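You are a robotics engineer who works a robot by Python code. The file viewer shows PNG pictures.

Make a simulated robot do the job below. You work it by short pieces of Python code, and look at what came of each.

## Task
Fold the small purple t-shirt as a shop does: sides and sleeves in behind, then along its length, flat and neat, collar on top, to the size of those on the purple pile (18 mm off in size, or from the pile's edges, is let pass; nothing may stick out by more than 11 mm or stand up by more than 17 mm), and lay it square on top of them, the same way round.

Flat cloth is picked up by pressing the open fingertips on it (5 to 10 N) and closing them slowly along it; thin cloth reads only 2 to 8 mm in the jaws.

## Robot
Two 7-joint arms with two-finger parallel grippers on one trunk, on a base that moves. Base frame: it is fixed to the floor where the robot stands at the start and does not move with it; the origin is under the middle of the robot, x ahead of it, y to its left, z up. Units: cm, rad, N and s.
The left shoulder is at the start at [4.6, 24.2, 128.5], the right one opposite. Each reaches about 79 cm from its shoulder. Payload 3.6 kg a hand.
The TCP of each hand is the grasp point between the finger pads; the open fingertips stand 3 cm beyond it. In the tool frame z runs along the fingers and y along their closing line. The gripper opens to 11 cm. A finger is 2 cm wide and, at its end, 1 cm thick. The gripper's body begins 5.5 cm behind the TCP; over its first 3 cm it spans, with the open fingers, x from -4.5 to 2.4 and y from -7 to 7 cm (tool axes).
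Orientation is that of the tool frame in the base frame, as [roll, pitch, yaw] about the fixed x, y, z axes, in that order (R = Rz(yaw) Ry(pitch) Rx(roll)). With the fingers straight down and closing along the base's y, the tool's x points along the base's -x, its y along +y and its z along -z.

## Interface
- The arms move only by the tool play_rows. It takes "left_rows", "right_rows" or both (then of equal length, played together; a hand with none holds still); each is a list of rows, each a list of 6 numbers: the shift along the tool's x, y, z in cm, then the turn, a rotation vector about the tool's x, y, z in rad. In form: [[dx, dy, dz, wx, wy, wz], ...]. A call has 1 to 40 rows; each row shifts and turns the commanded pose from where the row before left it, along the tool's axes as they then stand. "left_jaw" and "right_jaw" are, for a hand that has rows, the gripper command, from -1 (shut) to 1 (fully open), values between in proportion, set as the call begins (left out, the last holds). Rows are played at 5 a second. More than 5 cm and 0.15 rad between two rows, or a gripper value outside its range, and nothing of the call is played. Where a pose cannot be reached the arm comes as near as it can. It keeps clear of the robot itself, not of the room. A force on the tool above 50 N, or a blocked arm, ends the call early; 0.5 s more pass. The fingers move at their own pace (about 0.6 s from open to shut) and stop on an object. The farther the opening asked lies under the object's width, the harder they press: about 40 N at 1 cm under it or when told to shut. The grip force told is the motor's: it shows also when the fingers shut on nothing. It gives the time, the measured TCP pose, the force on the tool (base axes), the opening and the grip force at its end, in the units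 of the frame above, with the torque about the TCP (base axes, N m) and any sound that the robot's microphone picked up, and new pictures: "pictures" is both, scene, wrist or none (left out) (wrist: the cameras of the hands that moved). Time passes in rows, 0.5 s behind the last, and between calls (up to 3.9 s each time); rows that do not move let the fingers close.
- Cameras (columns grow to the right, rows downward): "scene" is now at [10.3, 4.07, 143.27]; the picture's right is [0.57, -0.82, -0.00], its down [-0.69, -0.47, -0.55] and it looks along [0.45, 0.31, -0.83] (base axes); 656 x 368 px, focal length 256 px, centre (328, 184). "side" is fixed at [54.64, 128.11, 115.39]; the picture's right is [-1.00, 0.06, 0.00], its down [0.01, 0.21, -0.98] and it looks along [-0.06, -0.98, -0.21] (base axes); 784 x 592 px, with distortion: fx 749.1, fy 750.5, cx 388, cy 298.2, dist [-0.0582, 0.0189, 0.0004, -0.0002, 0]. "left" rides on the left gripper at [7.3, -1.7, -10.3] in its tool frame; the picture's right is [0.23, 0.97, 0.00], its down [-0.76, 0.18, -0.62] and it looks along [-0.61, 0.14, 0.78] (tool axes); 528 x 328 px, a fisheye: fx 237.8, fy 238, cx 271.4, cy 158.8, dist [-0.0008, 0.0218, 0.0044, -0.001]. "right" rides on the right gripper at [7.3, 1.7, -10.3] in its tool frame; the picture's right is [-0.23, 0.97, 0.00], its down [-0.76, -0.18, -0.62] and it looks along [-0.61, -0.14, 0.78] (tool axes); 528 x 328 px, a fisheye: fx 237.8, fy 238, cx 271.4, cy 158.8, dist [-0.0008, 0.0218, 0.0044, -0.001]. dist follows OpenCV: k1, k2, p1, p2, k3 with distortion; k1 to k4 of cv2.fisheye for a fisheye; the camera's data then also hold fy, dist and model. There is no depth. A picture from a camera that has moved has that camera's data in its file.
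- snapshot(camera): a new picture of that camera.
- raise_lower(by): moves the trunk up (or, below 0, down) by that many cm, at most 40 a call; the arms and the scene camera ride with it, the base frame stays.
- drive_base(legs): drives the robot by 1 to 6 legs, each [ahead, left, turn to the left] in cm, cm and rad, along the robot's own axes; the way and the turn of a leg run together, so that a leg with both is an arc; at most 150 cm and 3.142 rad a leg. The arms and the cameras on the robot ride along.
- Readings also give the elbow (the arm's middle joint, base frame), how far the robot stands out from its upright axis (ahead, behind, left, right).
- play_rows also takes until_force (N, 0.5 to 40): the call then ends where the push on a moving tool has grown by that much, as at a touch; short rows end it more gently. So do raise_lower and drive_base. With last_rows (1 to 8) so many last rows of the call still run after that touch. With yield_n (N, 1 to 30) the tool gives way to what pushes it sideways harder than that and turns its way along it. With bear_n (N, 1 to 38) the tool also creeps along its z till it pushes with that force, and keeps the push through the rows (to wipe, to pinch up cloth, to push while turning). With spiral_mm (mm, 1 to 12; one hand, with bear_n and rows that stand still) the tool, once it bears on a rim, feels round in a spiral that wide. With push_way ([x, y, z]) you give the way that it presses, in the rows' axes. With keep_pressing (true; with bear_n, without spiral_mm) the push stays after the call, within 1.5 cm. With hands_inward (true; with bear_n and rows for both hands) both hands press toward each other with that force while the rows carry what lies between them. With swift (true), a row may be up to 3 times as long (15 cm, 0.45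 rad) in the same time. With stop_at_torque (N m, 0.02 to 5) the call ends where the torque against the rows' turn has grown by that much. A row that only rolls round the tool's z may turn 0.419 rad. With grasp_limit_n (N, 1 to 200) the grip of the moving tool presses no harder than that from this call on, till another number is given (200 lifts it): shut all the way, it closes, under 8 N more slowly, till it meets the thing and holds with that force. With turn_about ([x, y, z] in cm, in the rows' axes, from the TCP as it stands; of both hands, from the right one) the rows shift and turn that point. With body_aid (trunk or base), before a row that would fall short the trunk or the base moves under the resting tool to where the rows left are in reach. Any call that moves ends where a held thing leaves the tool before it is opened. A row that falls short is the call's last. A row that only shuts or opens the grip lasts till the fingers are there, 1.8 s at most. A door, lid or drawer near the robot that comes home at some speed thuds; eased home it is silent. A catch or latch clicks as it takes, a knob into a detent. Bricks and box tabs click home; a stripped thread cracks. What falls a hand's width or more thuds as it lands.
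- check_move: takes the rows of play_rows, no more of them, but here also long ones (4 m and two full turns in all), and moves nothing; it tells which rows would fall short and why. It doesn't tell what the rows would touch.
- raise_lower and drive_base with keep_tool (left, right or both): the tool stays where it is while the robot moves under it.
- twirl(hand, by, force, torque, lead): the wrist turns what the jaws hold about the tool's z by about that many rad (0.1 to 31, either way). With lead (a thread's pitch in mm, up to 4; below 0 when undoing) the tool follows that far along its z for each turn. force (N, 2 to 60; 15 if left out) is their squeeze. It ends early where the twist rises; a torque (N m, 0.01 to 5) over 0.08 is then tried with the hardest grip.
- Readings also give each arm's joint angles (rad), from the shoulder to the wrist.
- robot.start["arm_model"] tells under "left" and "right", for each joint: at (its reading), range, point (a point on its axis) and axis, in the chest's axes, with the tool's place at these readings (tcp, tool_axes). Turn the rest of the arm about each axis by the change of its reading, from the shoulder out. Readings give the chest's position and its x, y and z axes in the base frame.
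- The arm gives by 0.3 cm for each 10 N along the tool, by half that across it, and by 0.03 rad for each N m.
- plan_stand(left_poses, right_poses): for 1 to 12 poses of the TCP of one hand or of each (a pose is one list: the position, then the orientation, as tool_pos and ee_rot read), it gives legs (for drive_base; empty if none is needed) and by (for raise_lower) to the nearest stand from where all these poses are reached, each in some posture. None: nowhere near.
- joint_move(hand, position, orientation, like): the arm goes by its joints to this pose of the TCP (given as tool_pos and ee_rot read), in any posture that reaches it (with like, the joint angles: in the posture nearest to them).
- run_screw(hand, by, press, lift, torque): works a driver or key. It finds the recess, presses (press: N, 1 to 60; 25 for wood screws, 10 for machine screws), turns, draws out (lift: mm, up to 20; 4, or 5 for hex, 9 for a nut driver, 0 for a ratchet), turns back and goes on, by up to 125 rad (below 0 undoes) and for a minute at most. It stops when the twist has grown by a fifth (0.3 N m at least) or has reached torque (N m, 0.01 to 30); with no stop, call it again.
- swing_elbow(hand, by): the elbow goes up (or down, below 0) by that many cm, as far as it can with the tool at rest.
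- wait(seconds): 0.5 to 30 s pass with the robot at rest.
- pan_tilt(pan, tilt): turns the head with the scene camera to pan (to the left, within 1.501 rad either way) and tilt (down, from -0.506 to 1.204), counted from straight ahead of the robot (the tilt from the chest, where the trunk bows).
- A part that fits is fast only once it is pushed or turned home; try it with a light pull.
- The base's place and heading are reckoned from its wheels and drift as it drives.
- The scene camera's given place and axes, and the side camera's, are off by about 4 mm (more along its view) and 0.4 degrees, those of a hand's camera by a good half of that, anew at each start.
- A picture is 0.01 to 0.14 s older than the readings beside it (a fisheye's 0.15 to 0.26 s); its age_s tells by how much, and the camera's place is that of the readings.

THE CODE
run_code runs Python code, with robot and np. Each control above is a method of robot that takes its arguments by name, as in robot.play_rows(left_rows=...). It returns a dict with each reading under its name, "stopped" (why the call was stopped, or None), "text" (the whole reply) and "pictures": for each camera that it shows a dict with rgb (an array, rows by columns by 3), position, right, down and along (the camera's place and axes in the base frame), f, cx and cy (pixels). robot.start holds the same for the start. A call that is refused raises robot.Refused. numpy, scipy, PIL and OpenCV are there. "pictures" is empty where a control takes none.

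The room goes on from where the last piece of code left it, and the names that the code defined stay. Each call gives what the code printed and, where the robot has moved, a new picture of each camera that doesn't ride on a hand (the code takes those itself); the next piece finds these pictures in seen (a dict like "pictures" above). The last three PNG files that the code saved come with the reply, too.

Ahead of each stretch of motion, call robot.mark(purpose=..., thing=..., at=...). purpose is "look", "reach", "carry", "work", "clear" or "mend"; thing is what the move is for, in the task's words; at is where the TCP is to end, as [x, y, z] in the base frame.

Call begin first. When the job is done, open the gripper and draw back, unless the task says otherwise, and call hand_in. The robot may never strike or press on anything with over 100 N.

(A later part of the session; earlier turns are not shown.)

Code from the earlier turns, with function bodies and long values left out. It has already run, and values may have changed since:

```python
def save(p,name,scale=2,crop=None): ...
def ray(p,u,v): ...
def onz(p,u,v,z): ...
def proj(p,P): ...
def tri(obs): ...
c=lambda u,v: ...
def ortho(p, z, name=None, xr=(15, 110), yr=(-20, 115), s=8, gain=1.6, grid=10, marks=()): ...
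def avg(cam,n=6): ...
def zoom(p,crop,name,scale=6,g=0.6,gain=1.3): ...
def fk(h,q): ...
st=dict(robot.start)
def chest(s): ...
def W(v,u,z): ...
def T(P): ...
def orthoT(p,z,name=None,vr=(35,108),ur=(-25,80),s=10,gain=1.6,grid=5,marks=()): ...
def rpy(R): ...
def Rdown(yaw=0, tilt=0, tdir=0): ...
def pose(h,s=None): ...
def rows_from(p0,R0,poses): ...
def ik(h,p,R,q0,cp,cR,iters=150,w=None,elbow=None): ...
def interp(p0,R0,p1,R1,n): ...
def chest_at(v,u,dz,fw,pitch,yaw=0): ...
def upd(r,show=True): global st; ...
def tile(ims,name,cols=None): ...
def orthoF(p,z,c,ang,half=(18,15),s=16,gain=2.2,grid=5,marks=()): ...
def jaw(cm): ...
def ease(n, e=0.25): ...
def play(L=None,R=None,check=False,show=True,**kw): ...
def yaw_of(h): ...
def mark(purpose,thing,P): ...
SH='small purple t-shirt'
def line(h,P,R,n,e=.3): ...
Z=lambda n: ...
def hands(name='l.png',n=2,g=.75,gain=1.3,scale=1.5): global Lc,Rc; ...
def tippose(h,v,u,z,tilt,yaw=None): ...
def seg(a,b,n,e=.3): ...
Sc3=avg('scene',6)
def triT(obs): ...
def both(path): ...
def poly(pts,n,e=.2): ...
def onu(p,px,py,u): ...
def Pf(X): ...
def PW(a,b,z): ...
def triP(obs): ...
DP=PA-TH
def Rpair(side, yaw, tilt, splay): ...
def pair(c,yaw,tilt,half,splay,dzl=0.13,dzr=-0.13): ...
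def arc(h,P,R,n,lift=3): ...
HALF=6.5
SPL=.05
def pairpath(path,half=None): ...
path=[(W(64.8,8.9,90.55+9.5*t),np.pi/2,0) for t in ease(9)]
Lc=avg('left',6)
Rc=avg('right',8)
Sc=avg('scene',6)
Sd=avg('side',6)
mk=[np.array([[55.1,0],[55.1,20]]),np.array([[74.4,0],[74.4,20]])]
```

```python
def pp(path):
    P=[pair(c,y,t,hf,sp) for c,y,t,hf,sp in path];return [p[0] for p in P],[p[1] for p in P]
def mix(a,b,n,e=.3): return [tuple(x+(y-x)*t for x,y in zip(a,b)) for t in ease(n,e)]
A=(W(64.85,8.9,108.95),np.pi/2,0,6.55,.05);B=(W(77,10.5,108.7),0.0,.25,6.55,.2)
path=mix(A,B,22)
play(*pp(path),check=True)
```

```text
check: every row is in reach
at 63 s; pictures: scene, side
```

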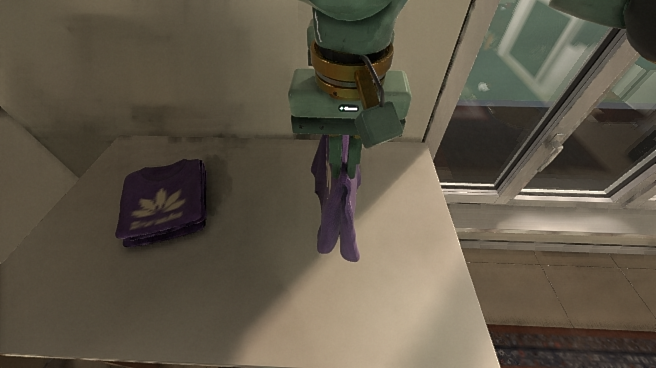

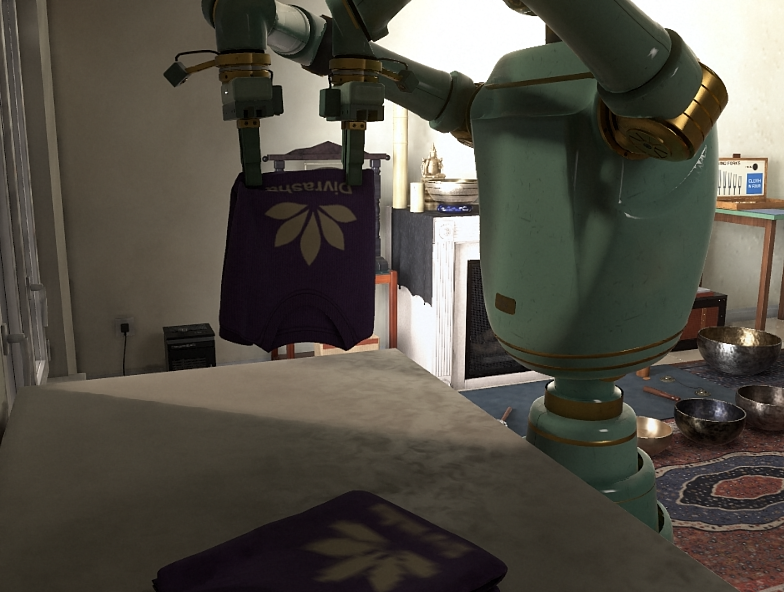

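```python
B=(W(77,10.5,108.7),0.0,.25,6.42,.2)
mark('carry',SH,PW(-11,6.5,86))
r=play(*pp(mix(A,B,22)))
hands(scale=2,n=4)
Sd=avg('side',4);zoom(Sd,(110,150,330,380),'z2.png',4,gain=1.9)
Sc=avg('scene',3);zoom(Sc,(240,60,430,230),'z1.png',5,gain=1.6)
```

```text
t 67.7 stopped None
left T [ 76.27  17.51 111.67] rot [2.892, 0.194, 1.817] F [-1.6, 0.6, 1.8] gap 0.7 31.8 q [1.834, 0.431, -1.389, 1.463, 2.121, -1.831, 0.016]
right T [ 76.18   3.55 111.59] rot [-2.887, 0.196, -1.225] F [-1.1, -0.7, -0.9] gap 0.65 28.0 q [1.972, 0.389, -1.599, 1.445, -1.957, 1.637, 2.129]
at 68 s; pictures: scene, side, l.png, z2.png, z1.png
```

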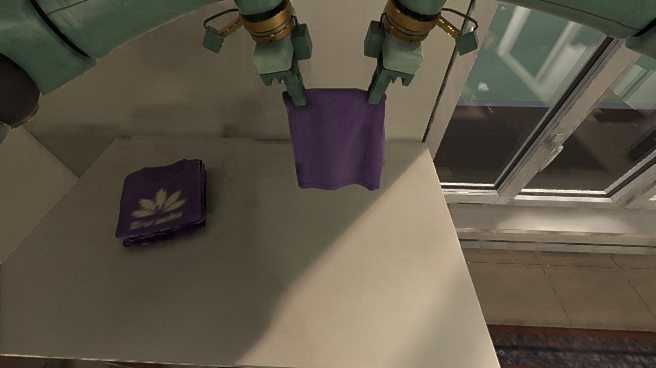

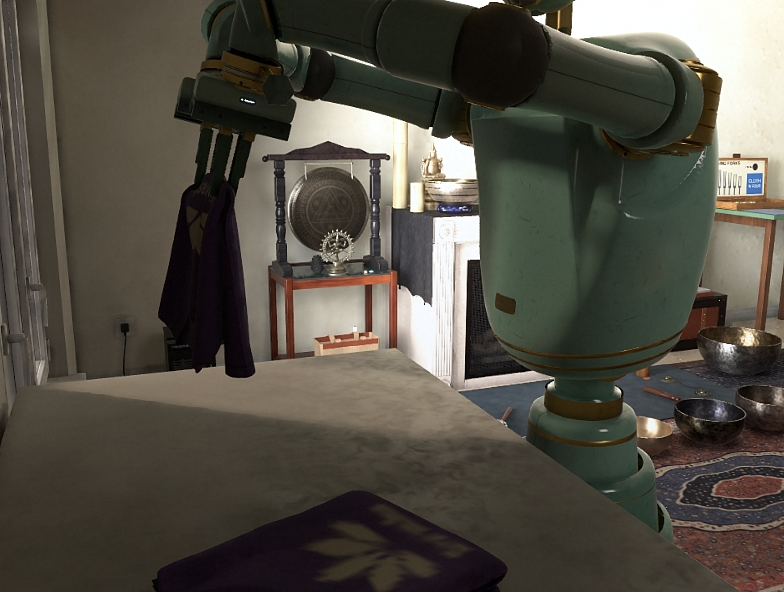

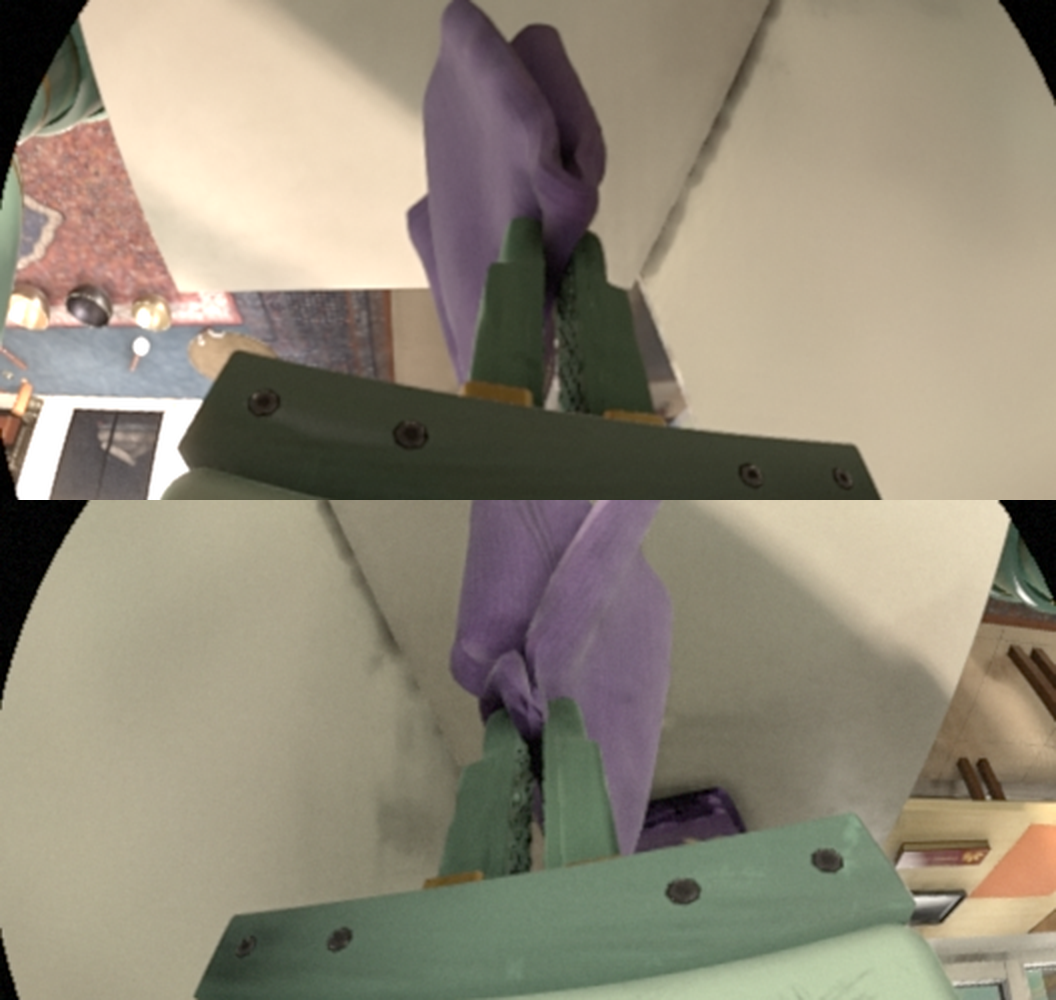

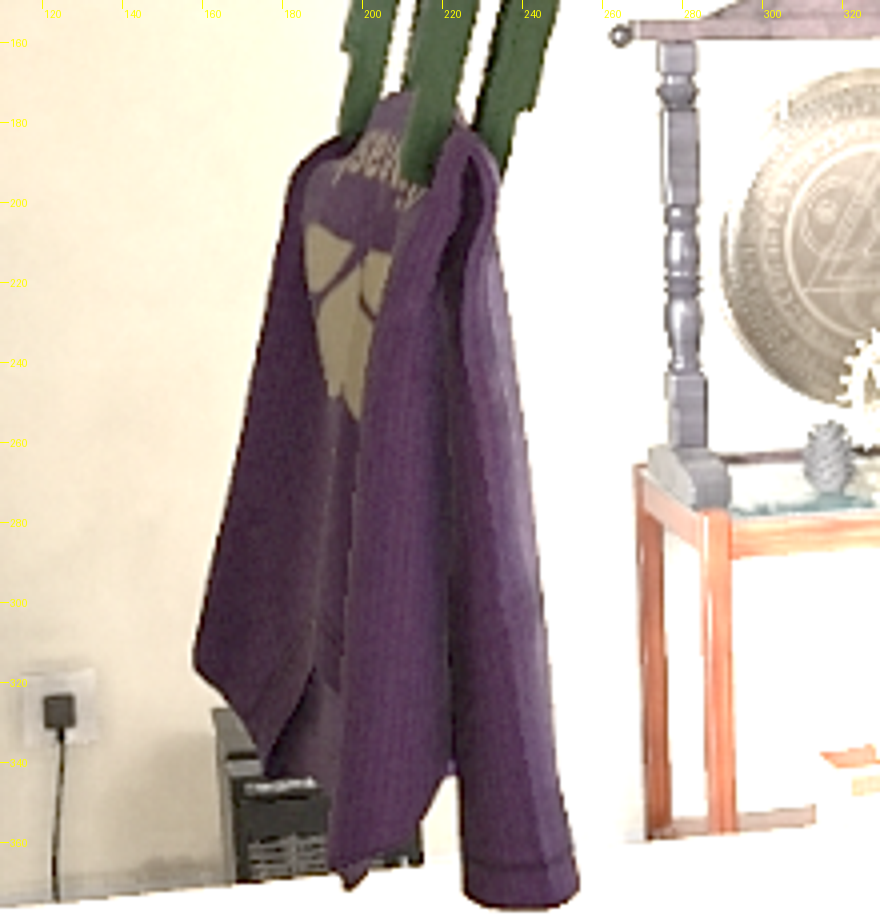

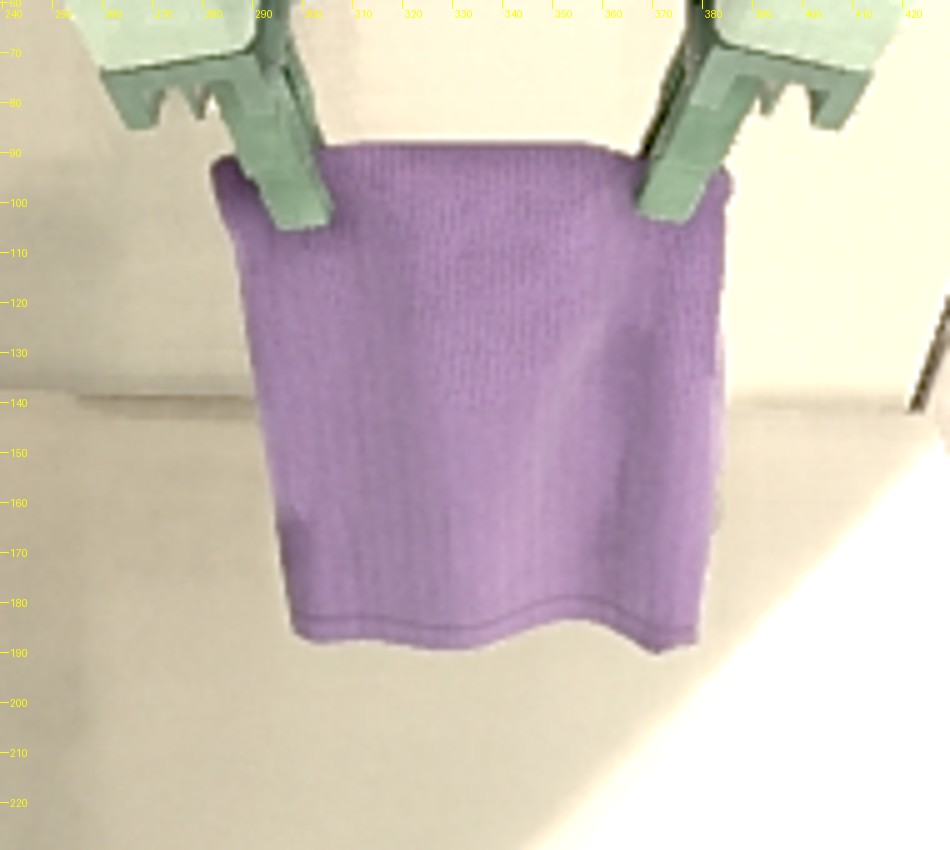

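```python
print('hem',onu(Sd,240,377,20),'neck',onu(Sd,197,372,15.7))
r=upd(robot.drive_base(legs=[[9.25,17.5,0.43]]));print(st['robot x, y, heading'],st['stands out'],r['text'][:200])
hands(scale=2,n=3)
Sd=avg('side',4);Sc=avg('scene',6);zoom(Sc,(220,60,460,280),'z1.png',4,gain=1.8)
tile([orthoF(p,82,(56,76),0.7,gain=g) for p,g in((Sc,2.8),(Sc3,2.8))],'o1.png',2)
```

```text
hem [76.05 20.   87.1 ] neck [80.67 15.7  86.94]
t 71.0 stopped None
left T [ 72.1   60.22 111.66] rot [2.89, 0.192, 2.254] F [-1.5, 0.1, 1.5] gap 0.7 31.4 q [1.833, 0.431, -1.389, 1.463, 2.121, -1.831, 0.012]
right T [ 77.99  47.52 111.58] rot [-2.887, 0.197, -0.789] F [-0.8, -1.1, -0.7] gap 0.65 28.4 q [1.972, 0.391, -1.599, 1.447, -1.957, 1.637, 2.133]
[14.65, 33.65, 0.737] [62.0, 32.0, 42.0, 40.0] time_s: 71.0
left_tool_pos: [51.63, 78.48, 111.66]
left_ee_rot: [2.89, 0.192, 2.254]
left_force: [-1.5, 0.1, 1.5]
left_ft_torque: [0.01, -0.12, -0.06]
left_finger_gap: 0.7
left_grasp_force: 31.4
left_
at 72 s; pictures: scene, side, l.png, z1.png, o1.png
```

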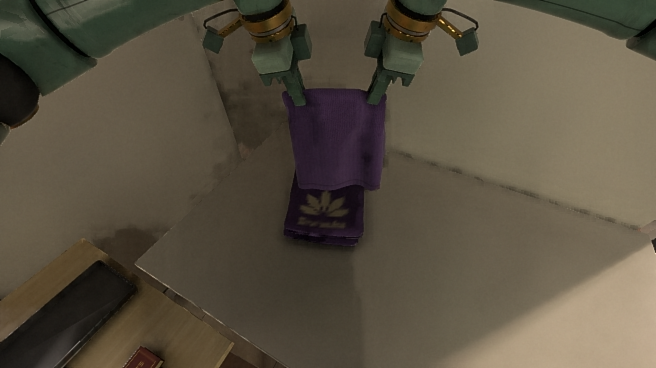

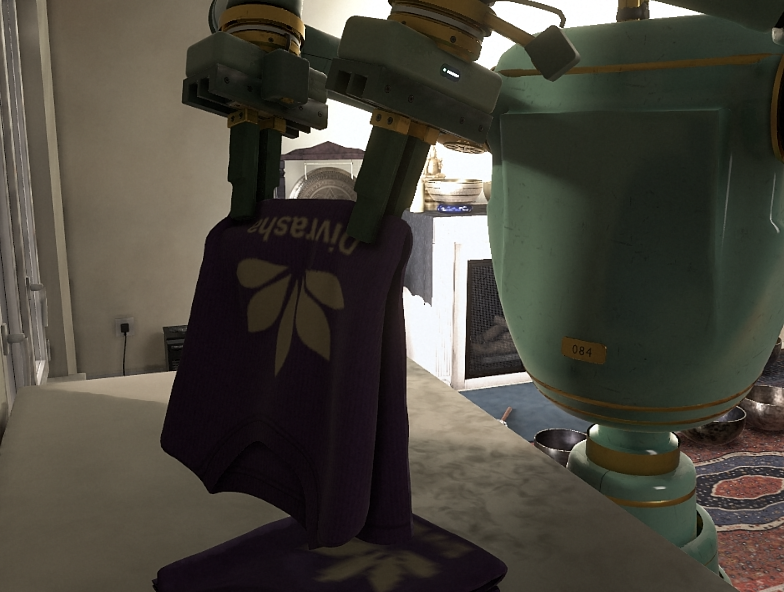

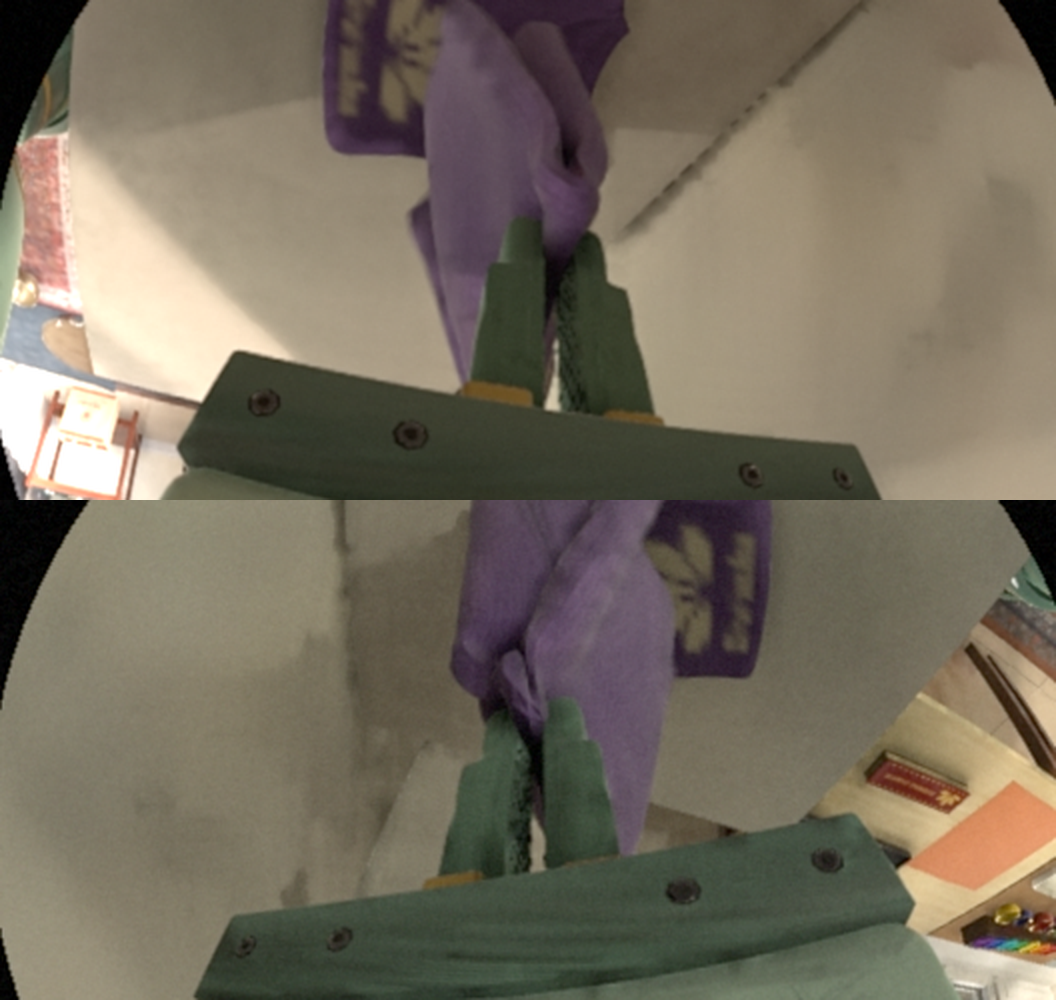

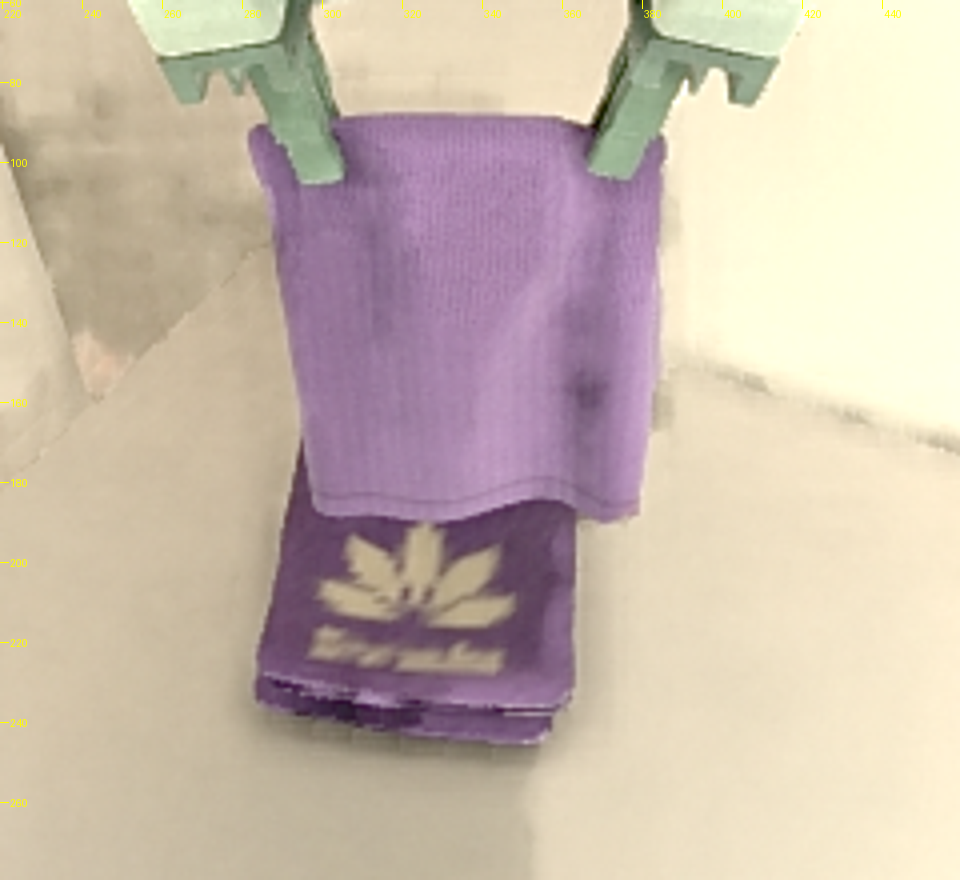

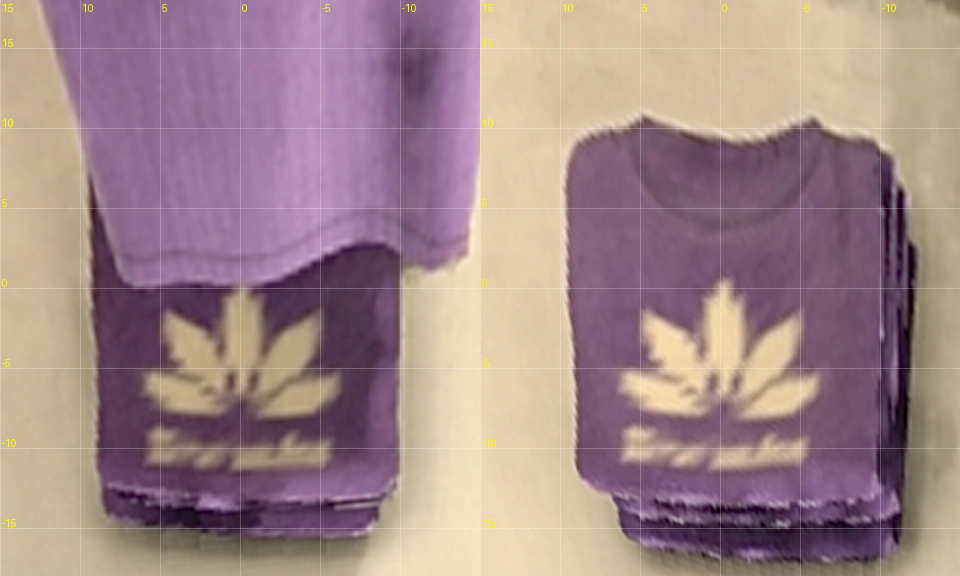

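```python
def ppP(path):
    # (a, b, z, yaw offset, tilt, half, splay) of the fingertip middle, in the pile's axes
    P=[pair(PW(a,b,z),DP+y,t,hf,sp) for a,b,z,y,t,hf,sp in path];return [p[0] for p in P],[p[1] for p in P]
def tips(h): p,R=pose(h);return p+3*R[:,2]
cur=Pf((tips('left')+tips('right'))/2);print(cur,Pf(tips('left')),Pf(tips('right')))
def polyN(pts,n,e=.2,k=3):
    pts=np.array(pts,float);d=np.r_[0,np.cumsum(np.linalg.norm(np.diff(pts[:,:k],axis=0),axis=1)+1e-6)];d/=d[-1]
    return [np.array([np.interp(t,d,pts[:,j]) for j in range(pts.shape[1])]) for t in ease(n,e)]
s0=(*cur,.03,.25,6.42,.2)
go=polyN([s0,(9,-.4,107.6,.01,.42,6.5,.09),(14,-.1,105.5,0,.5,6.52,.04),(15.5,0,102.5,0,.52,6.52,.03)],16)
back=polyN([go[-1],(11,0,100,0,.55,6.52,.03),(0,-.2,92,0,.62,6.52,.03),(-10.5,-.2,83.8,0,.75,6.5,.03)],20)
r=play(*ppP(go+back),check=True)
```

```text
[ -0.83160824  -2.25632805 108.77034825] [ -1.00727768   4.14512987 108.80783931] [ -0.65593881  -8.65778596 108.73285718]
check: right hand would fall short: row 32, 33, 34, 35 (row 32: joint 5, 7 at its end (1 is at the shoulder); short by 2.1 cm and 0.035 rad; another posture of the arm reaches the last pose; with body_aid the robot looks for a place from which the rows are in reach)
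at 72 s; pictures: scene, side
```

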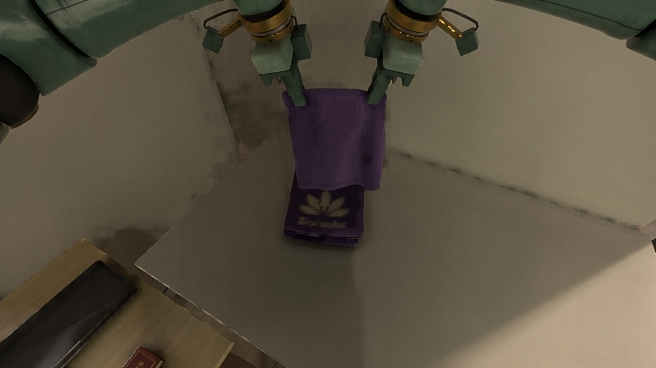

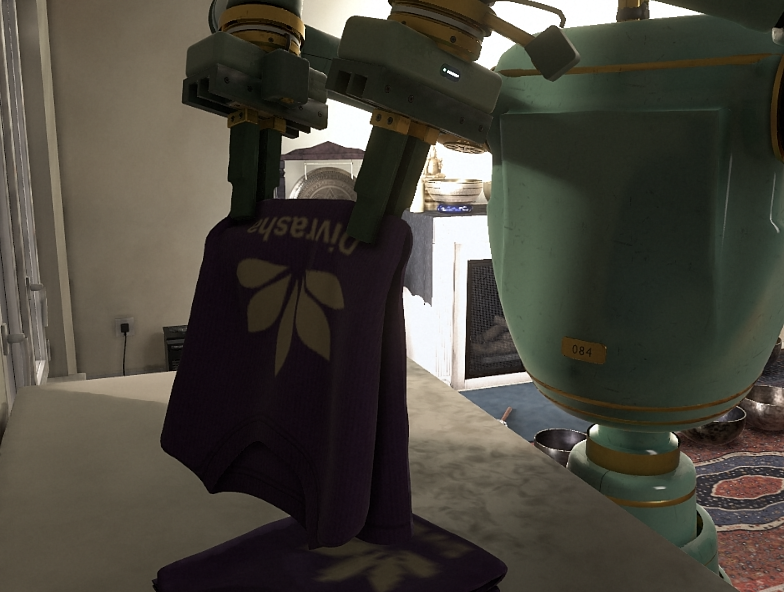

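```python
for tl,sp in((.65,.03),(.6,.03),(.55,.03),(.5,.03),(.6,.08),(.6,-.03)):
    back=polyN([go[-1],(11,0,100,0,.52,6.52,.03),(0,-.2,92,0,.52,6.52,.03),(-10.5,-.2,83.8,0,tl,6.5,sp),(-13,-.2,88,0,tl*.8,6.5,sp)],22)
    print(tl,sp,end=' ');r=play(*ppP(go+back),check=True)
cp,cR=chest(st)
q=np.array(st['right_joint angles'])
back=polyN([go[-1],(11,0,100,0,.52,6.52,.03),(0,-.2,92,0,.52,6.52,.03),(-10.5,-.2,83.8,0,.65,6.5,.03)],20)
for i,(p,R) in enumerate(ppP(go+back)[1]):
    q,e,el=ik('right',p,R,q,cp,cR)
    if i%5==0 or i==35:print(i,q.round(2),round(e,2),el.round(0))
```

```text
0.65 0.03 check: right hand would fall short: row 33, 34 (row 33: joint 5, 7 at its end (1 is at the shoulder); short by 1.9 cm and 0.017 rad; another posture of the arm reaches the last pose; with body_aid the robot looks for a place from which the rows are in reach)
0.6 0.03 check: right hand would fall short: row 34 (row 34: joint 5, 7 at its end (1 is at the shoulder); short by 2.0 cm and 0.017 rad; another posture of the arm reaches the last pose; with body_aid the robot looks for a place from which the rows are in reach)
0.55 0.03 check: every row is in reach
0.5 0.03 check: every row is in reach
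0.6 0.08 check: right hand would fall short: row 33, 34 (row 33: joint 5, 7 at its end (1 is at the shoulder); short by 0.6 cm and 0.017 rad; another posture of the arm reaches the last pose; with body_aid the robot looks for a place from which the rows are in reach)
0.6 -0.03 check: right hand would fall short: row 34 (row 34: joint 5, 7 at its end (1 is at the shoulder); short by 1.6 cm and 0.017 rad; another posture of the arm reaches the last pose; with body_aid the robot looks for a place from which the rows are in reach)
0 [ 1.97  0.38 -1.61  1.43 -1.96  1.63  2.13] 0.0 [ 64.  34. 126.]
5 [ 1.96  0.23 -1.66  1.17 -2.04  1.57  2.07] 0.0 [ 61.  38. 125.]
10 [ 1.9   0.04 -1.7   0.8  -2.09  1.47  1.97] 0.0 [ 58.  43. 124.]
15 [ 1.8  -0.11 -1.7   0.49 -2.1   1.35  1.88] 0.01 [ 55.  46. 120.]
20 [ 1.81  0.13 -1.77  1.09 -2.24  1.37  2.28] 0.0 [ 60.  41. 121.]
25 [ 1.77  0.25 -1.84  1.5  -2.43  1.39  2.62] 0.0 [ 62.  38. 119.]
30 [ 1.7   0.27 -1.96  1.8  -2.73  1.47  2.96] 0.0 [ 63.  37. 117.]
35 [ 1.6   0.25 -2.04  1.94 -2.83  1.62  2.97] 5.28 [ 62.  38. 113.]
at 72 s; pictures: scene, side
```

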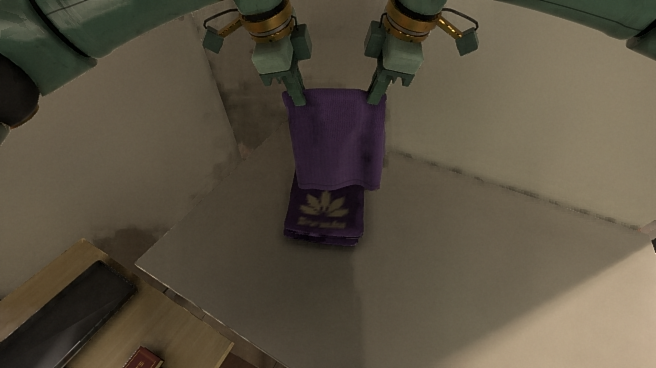

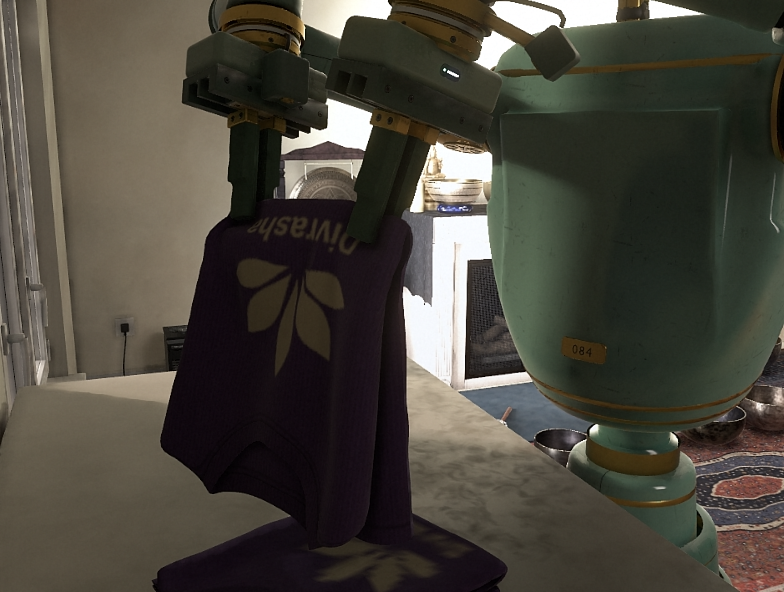

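```python
mark('carry',SH,PW(-12,6.3,86.4))
r=play(*ppP(go))
hands(scale=2,n=3)
Sd=avg('side',3);save(Sd,'z2.png',1);zoom(Sd,(0,200,420,592),'z2.png',2,gain=2.0)
Sc=avg('scene',4);zoom(Sc,(220,60,460,280),'z1.png',4,gain=1.8)
```

```text
t 76.3 stopped None
left T [ 85.75  68.25 105.19] rot [2.621, 0.03, 2.255] F [-1.7, -0.4, 2.1] gap 0.7 31.5 q [1.702, 0.094, -1.37, 0.709, 1.573, -1.457, -0.565]
right T [ 91.    56.08 104.95] rot [-2.623, 0.022, -0.859] F [-1.7, -0.7, -1.7] gap 0.65 28.4 q [1.798, -0.112, -1.7, 0.49, -2.1, 1.356, 1.883]
at 77 s; pictures: scene, side, l.png, z2.png, z1.png
```

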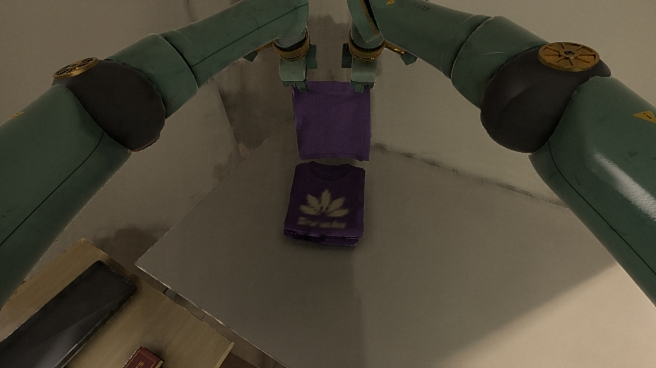

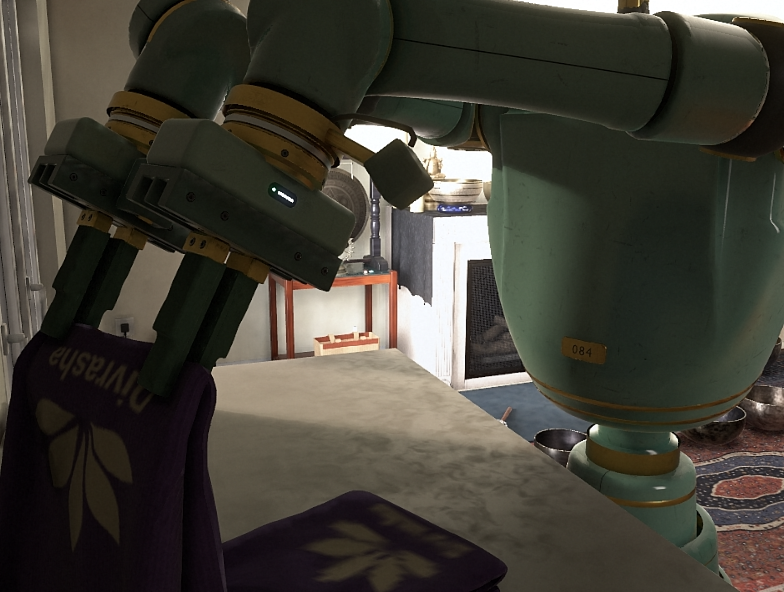

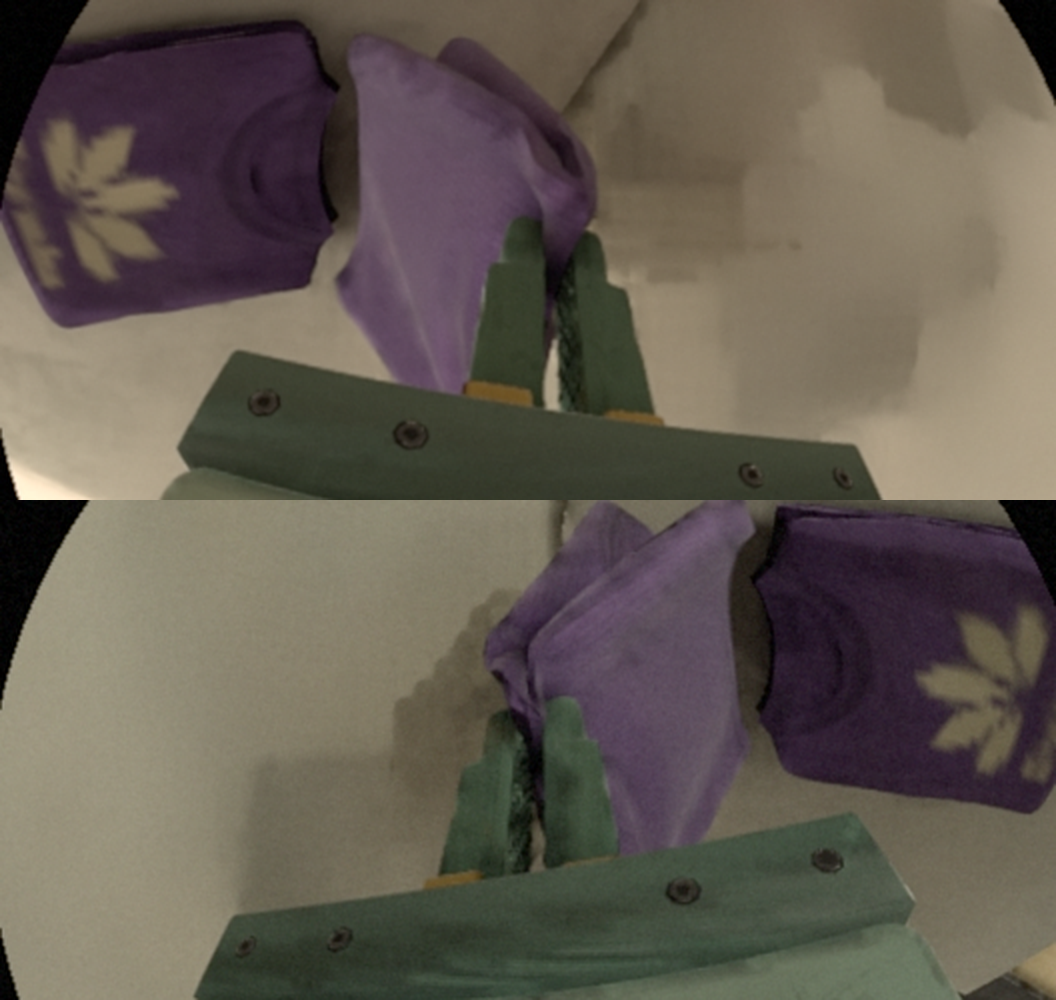

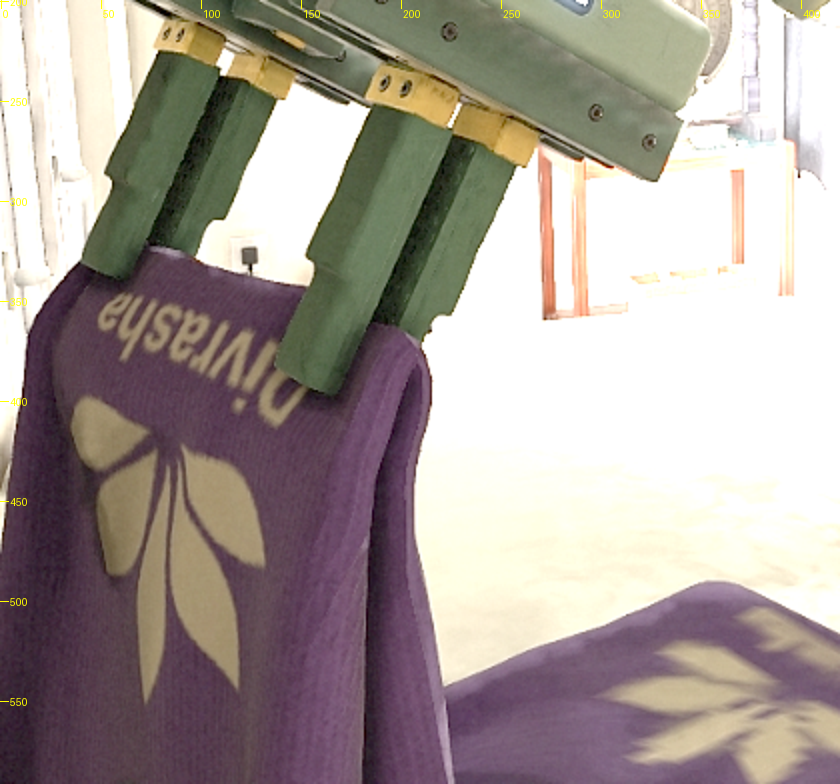

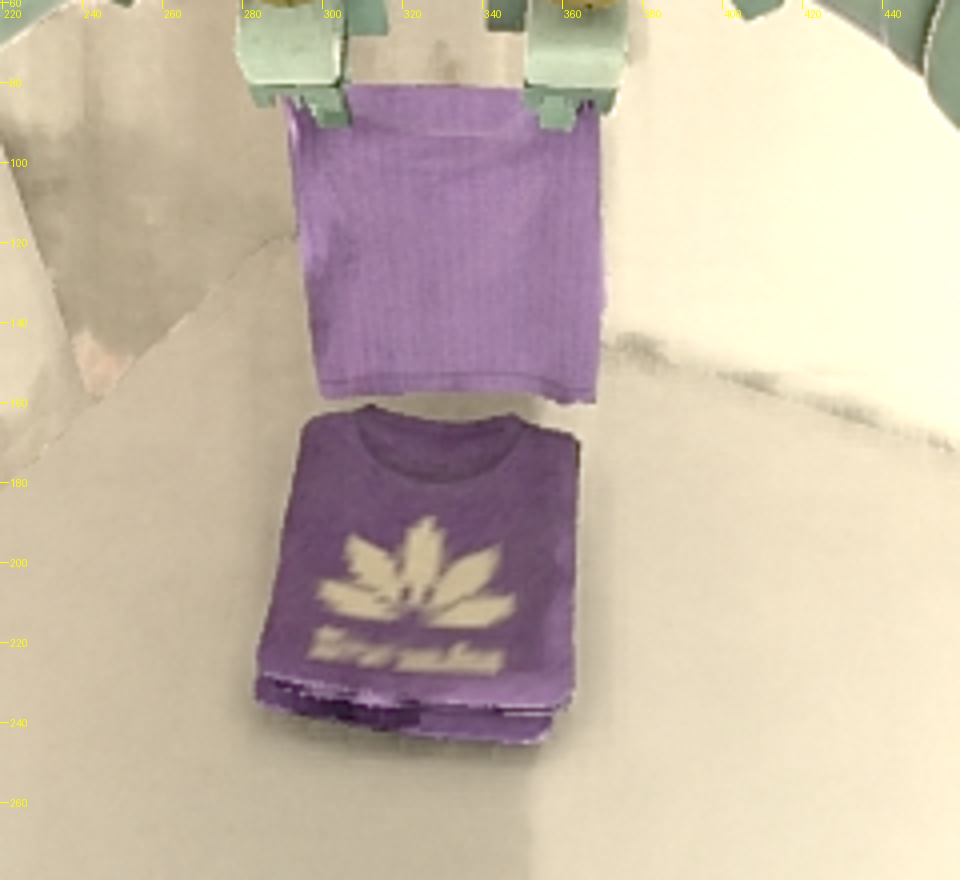

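```python
Lp1=avg('left',6);Rp1=avg('right',6)
tile([orthoF(p,81.3,(56,76),0.7,half=(22,15),gain=g) for p,g in((Lp1,2.6),(Sc,2.8),(Rp1,2.8))],'o1.png')
print('neck L',triP([(Lp1,168,46),(Rp1,381,106),(Sc,312,160.5)]),'neck R',triP([(Lp1,167,114),(Rp1,376,39.5),(Sc,347.5,162.5)]))
print('hem L',triP([(Lp1,174.5,30),(Rp1,374,123),(Sc,300,158.5)]),'hem R',triP([(Lp1,168,141),(Sc,368,160)]))
```

```text
neck L (array([11.81,  4.86, 80.56]), [0.25, 0.86, 0.66]) neck R (array([11.96, -5.72, 80.9 ]), [0.06, 0.47, 0.42])
hem L (array([12.48,  7.89, 80.92]), [0.59, 0.7, 1.12]) hem R (array([ 12.17, -10.88,  81.89]), [0.63, 0.63])
at 77 s; pictures: o1.png
```

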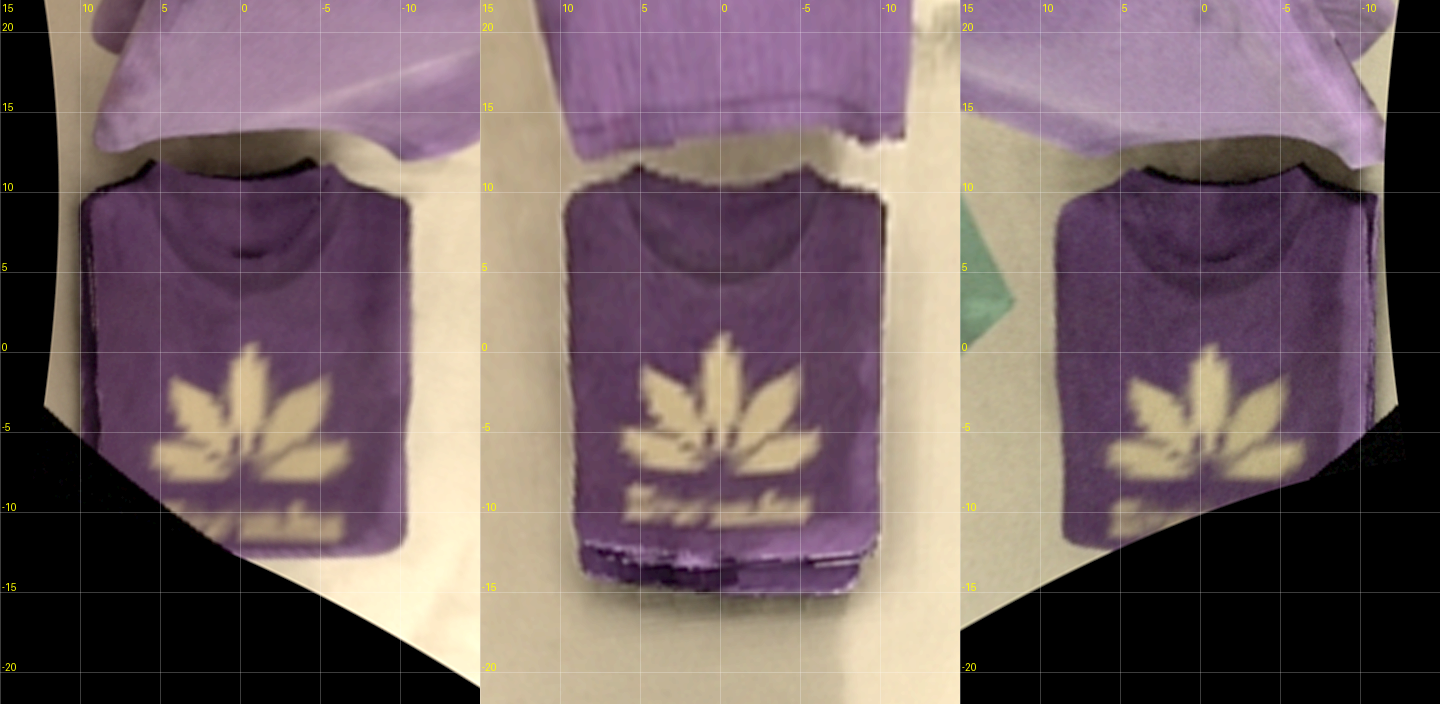

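```python
back1=polyN([go[-1],(14.6,.6,100.5,0,.52,6.52,.03),(9,.8,98,0,.5,6.52,.03),(-1,.4,92,0,.48,6.52,.03)],16)
r=play(*ppP(back1))
def look(zz=83,hs=True):
    global Sc,Sd
    if hs:hands(scale=2,n=4)
    Sd=avg('side',3);zoom(Sd,(100,330,620,592),'z2.png',2,gain=2.0)
    Sc=avg('scene',4)
    box=[np.array([[11.8,9.4],[11.8,-10.3],[-12.6,-10.3],[-12.6,9.4],[11.8,9.4]])]
    tile([orthoF(p,zz,(56,76),0.7,half=(20,15),gain=g,marks=box) for p,g in((Lc,2.4),(Sc,2.6),(Rc,2.6))],'o1.png')
look()
```

```text
t 80.6 stopped None
left T [70.65 62.06 94.79] rot [2.667, 0.024, 2.255] F [-1.5, 0.1, 1.8] gap 0.7 31.3 q [1.538, 0.515, -1.555, 1.719, 1.431, -1.573, 0.119]
right T [75.86 49.93 94.52] rot [-2.66, 0.03, -0.852] F [-1.2, -0.4, -1.3] gap 0.65 27.8 q [1.749, 0.26, -1.843, 1.597, -2.457, 1.431, 2.676]
at 81 s; pictures: scene, side, l.png, z2.png, o1.png
```

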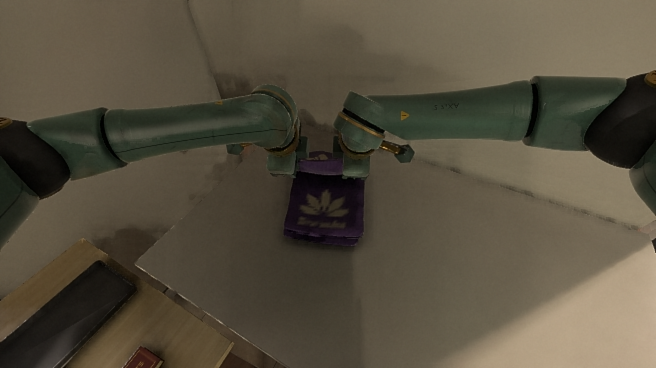

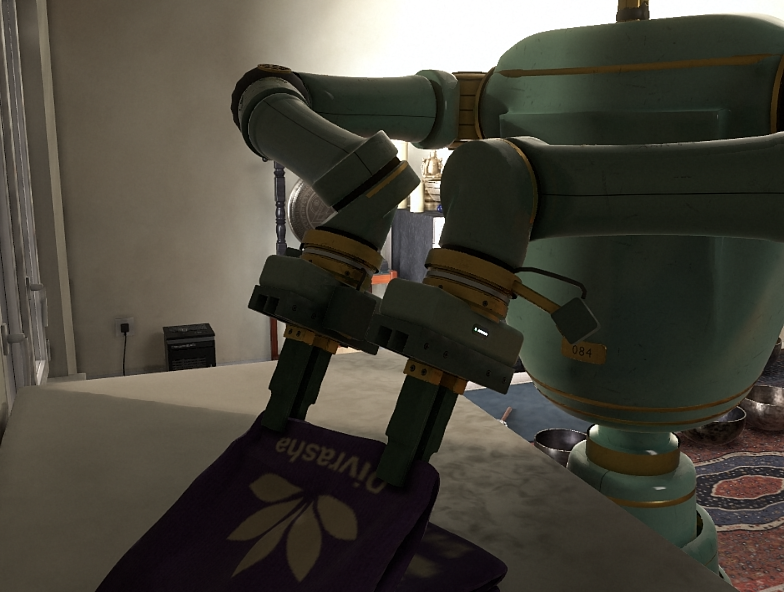

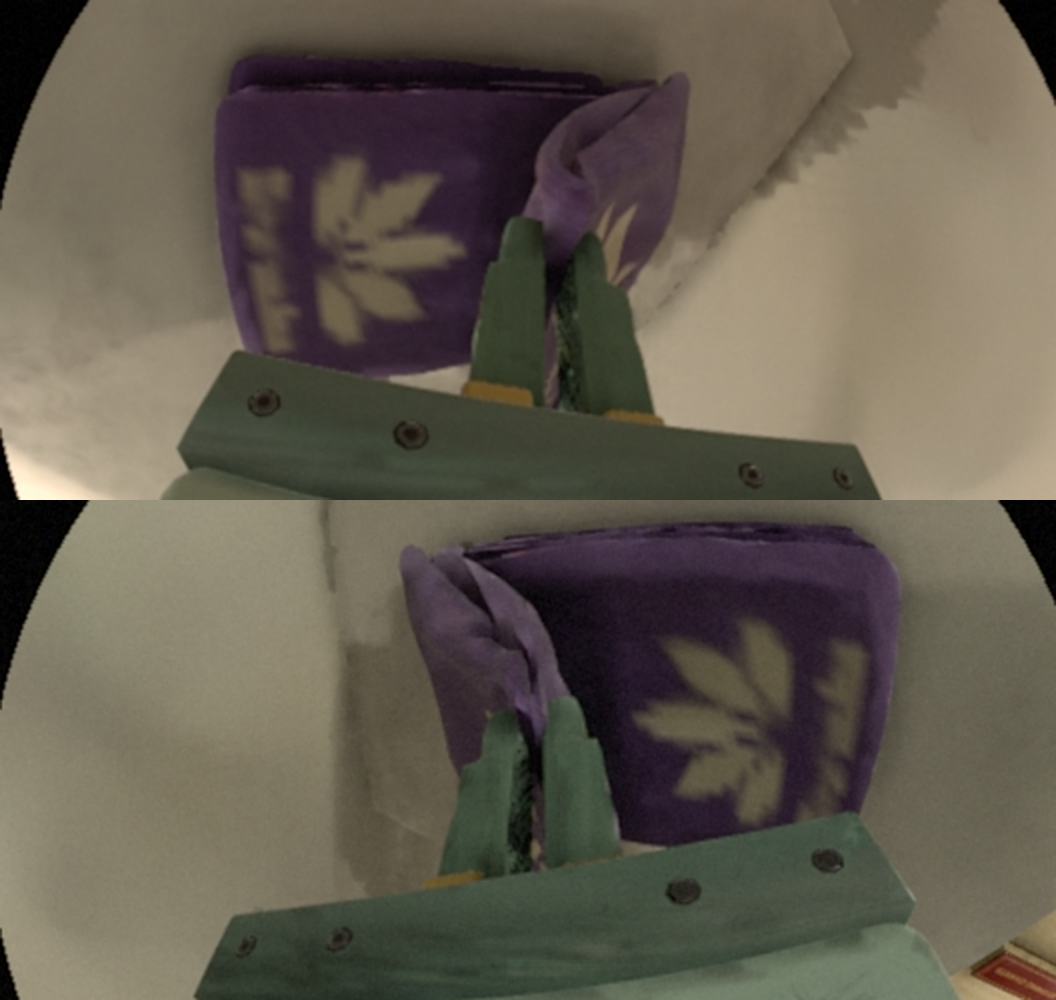

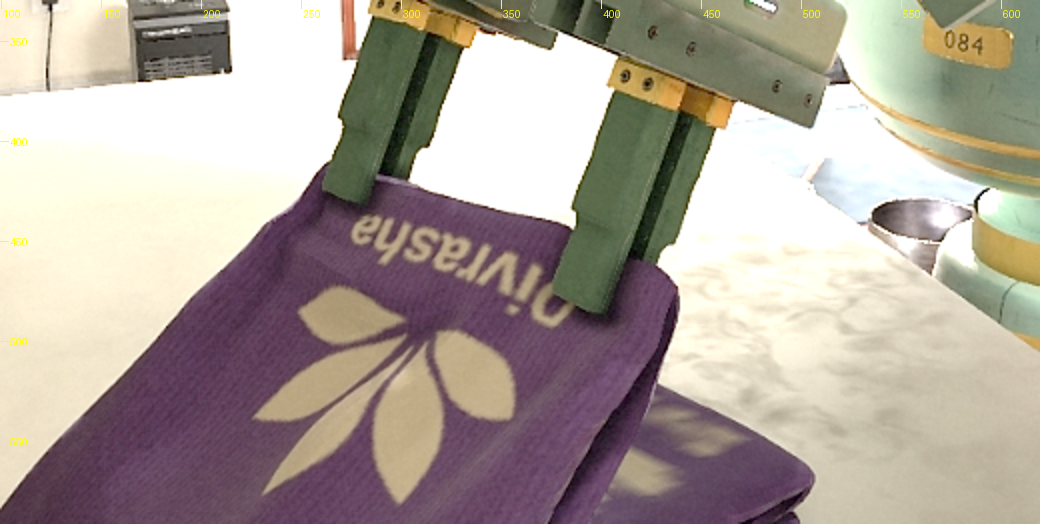

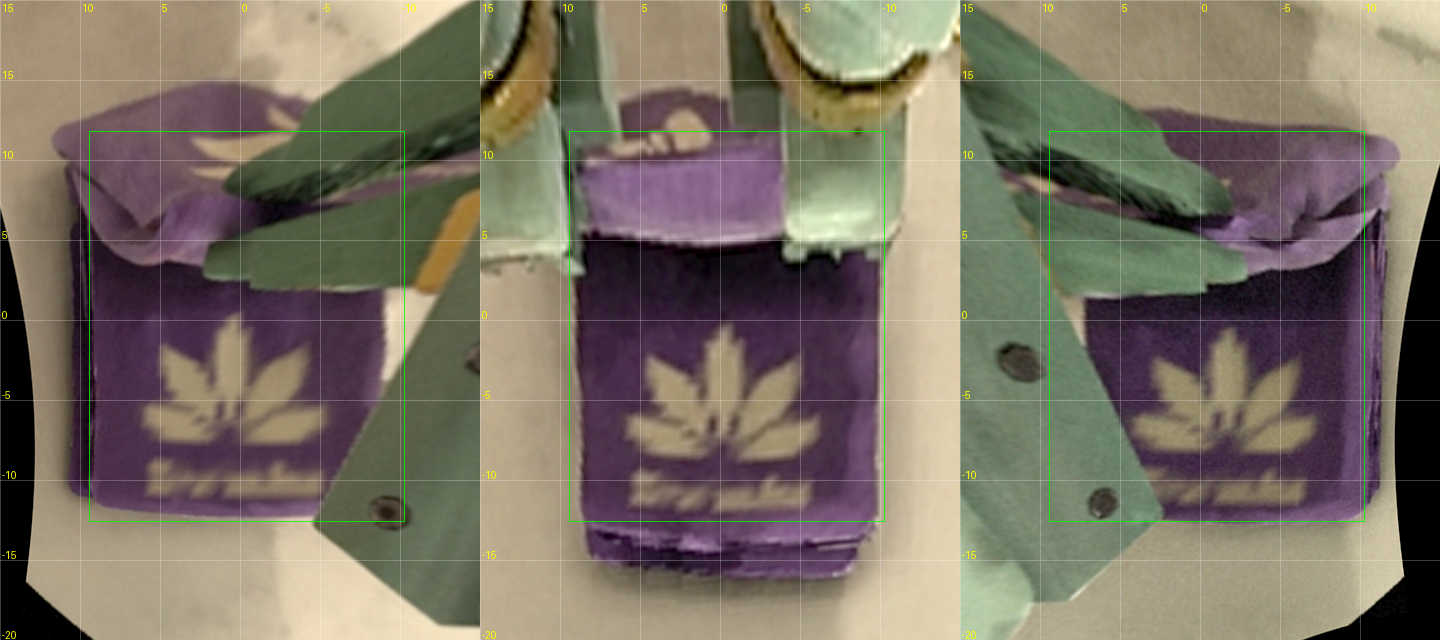

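```python
back2=polyN([back1[-1],(-6,0,88,0,.5,6.52,.03),(-10.3,-.4,84.2,0,.52,6.52,.03)],11)
r=play(*ppP(back2))
look()
```

```text
t 83.3 stopped None
left T [62.31 57.67 86.94] rot [2.618, 0.024, 2.253] F [-1.7, 0.3, 2.4] gap 0.7 31.6 q [1.365, 0.581, -1.696, 2.016, 1.11, -1.607, 0.445]
right T [67.53 45.46 86.7 ] rot [-2.622, 0.032, -0.86] F [-0.9, -0.2, -0.9] gap 0.65 28.5 q [1.609, 0.281, -1.976, 1.892, -2.815, 1.536, 3.018]
at 83 s; pictures: scene, side, l.png, z2.png, o1.png
```

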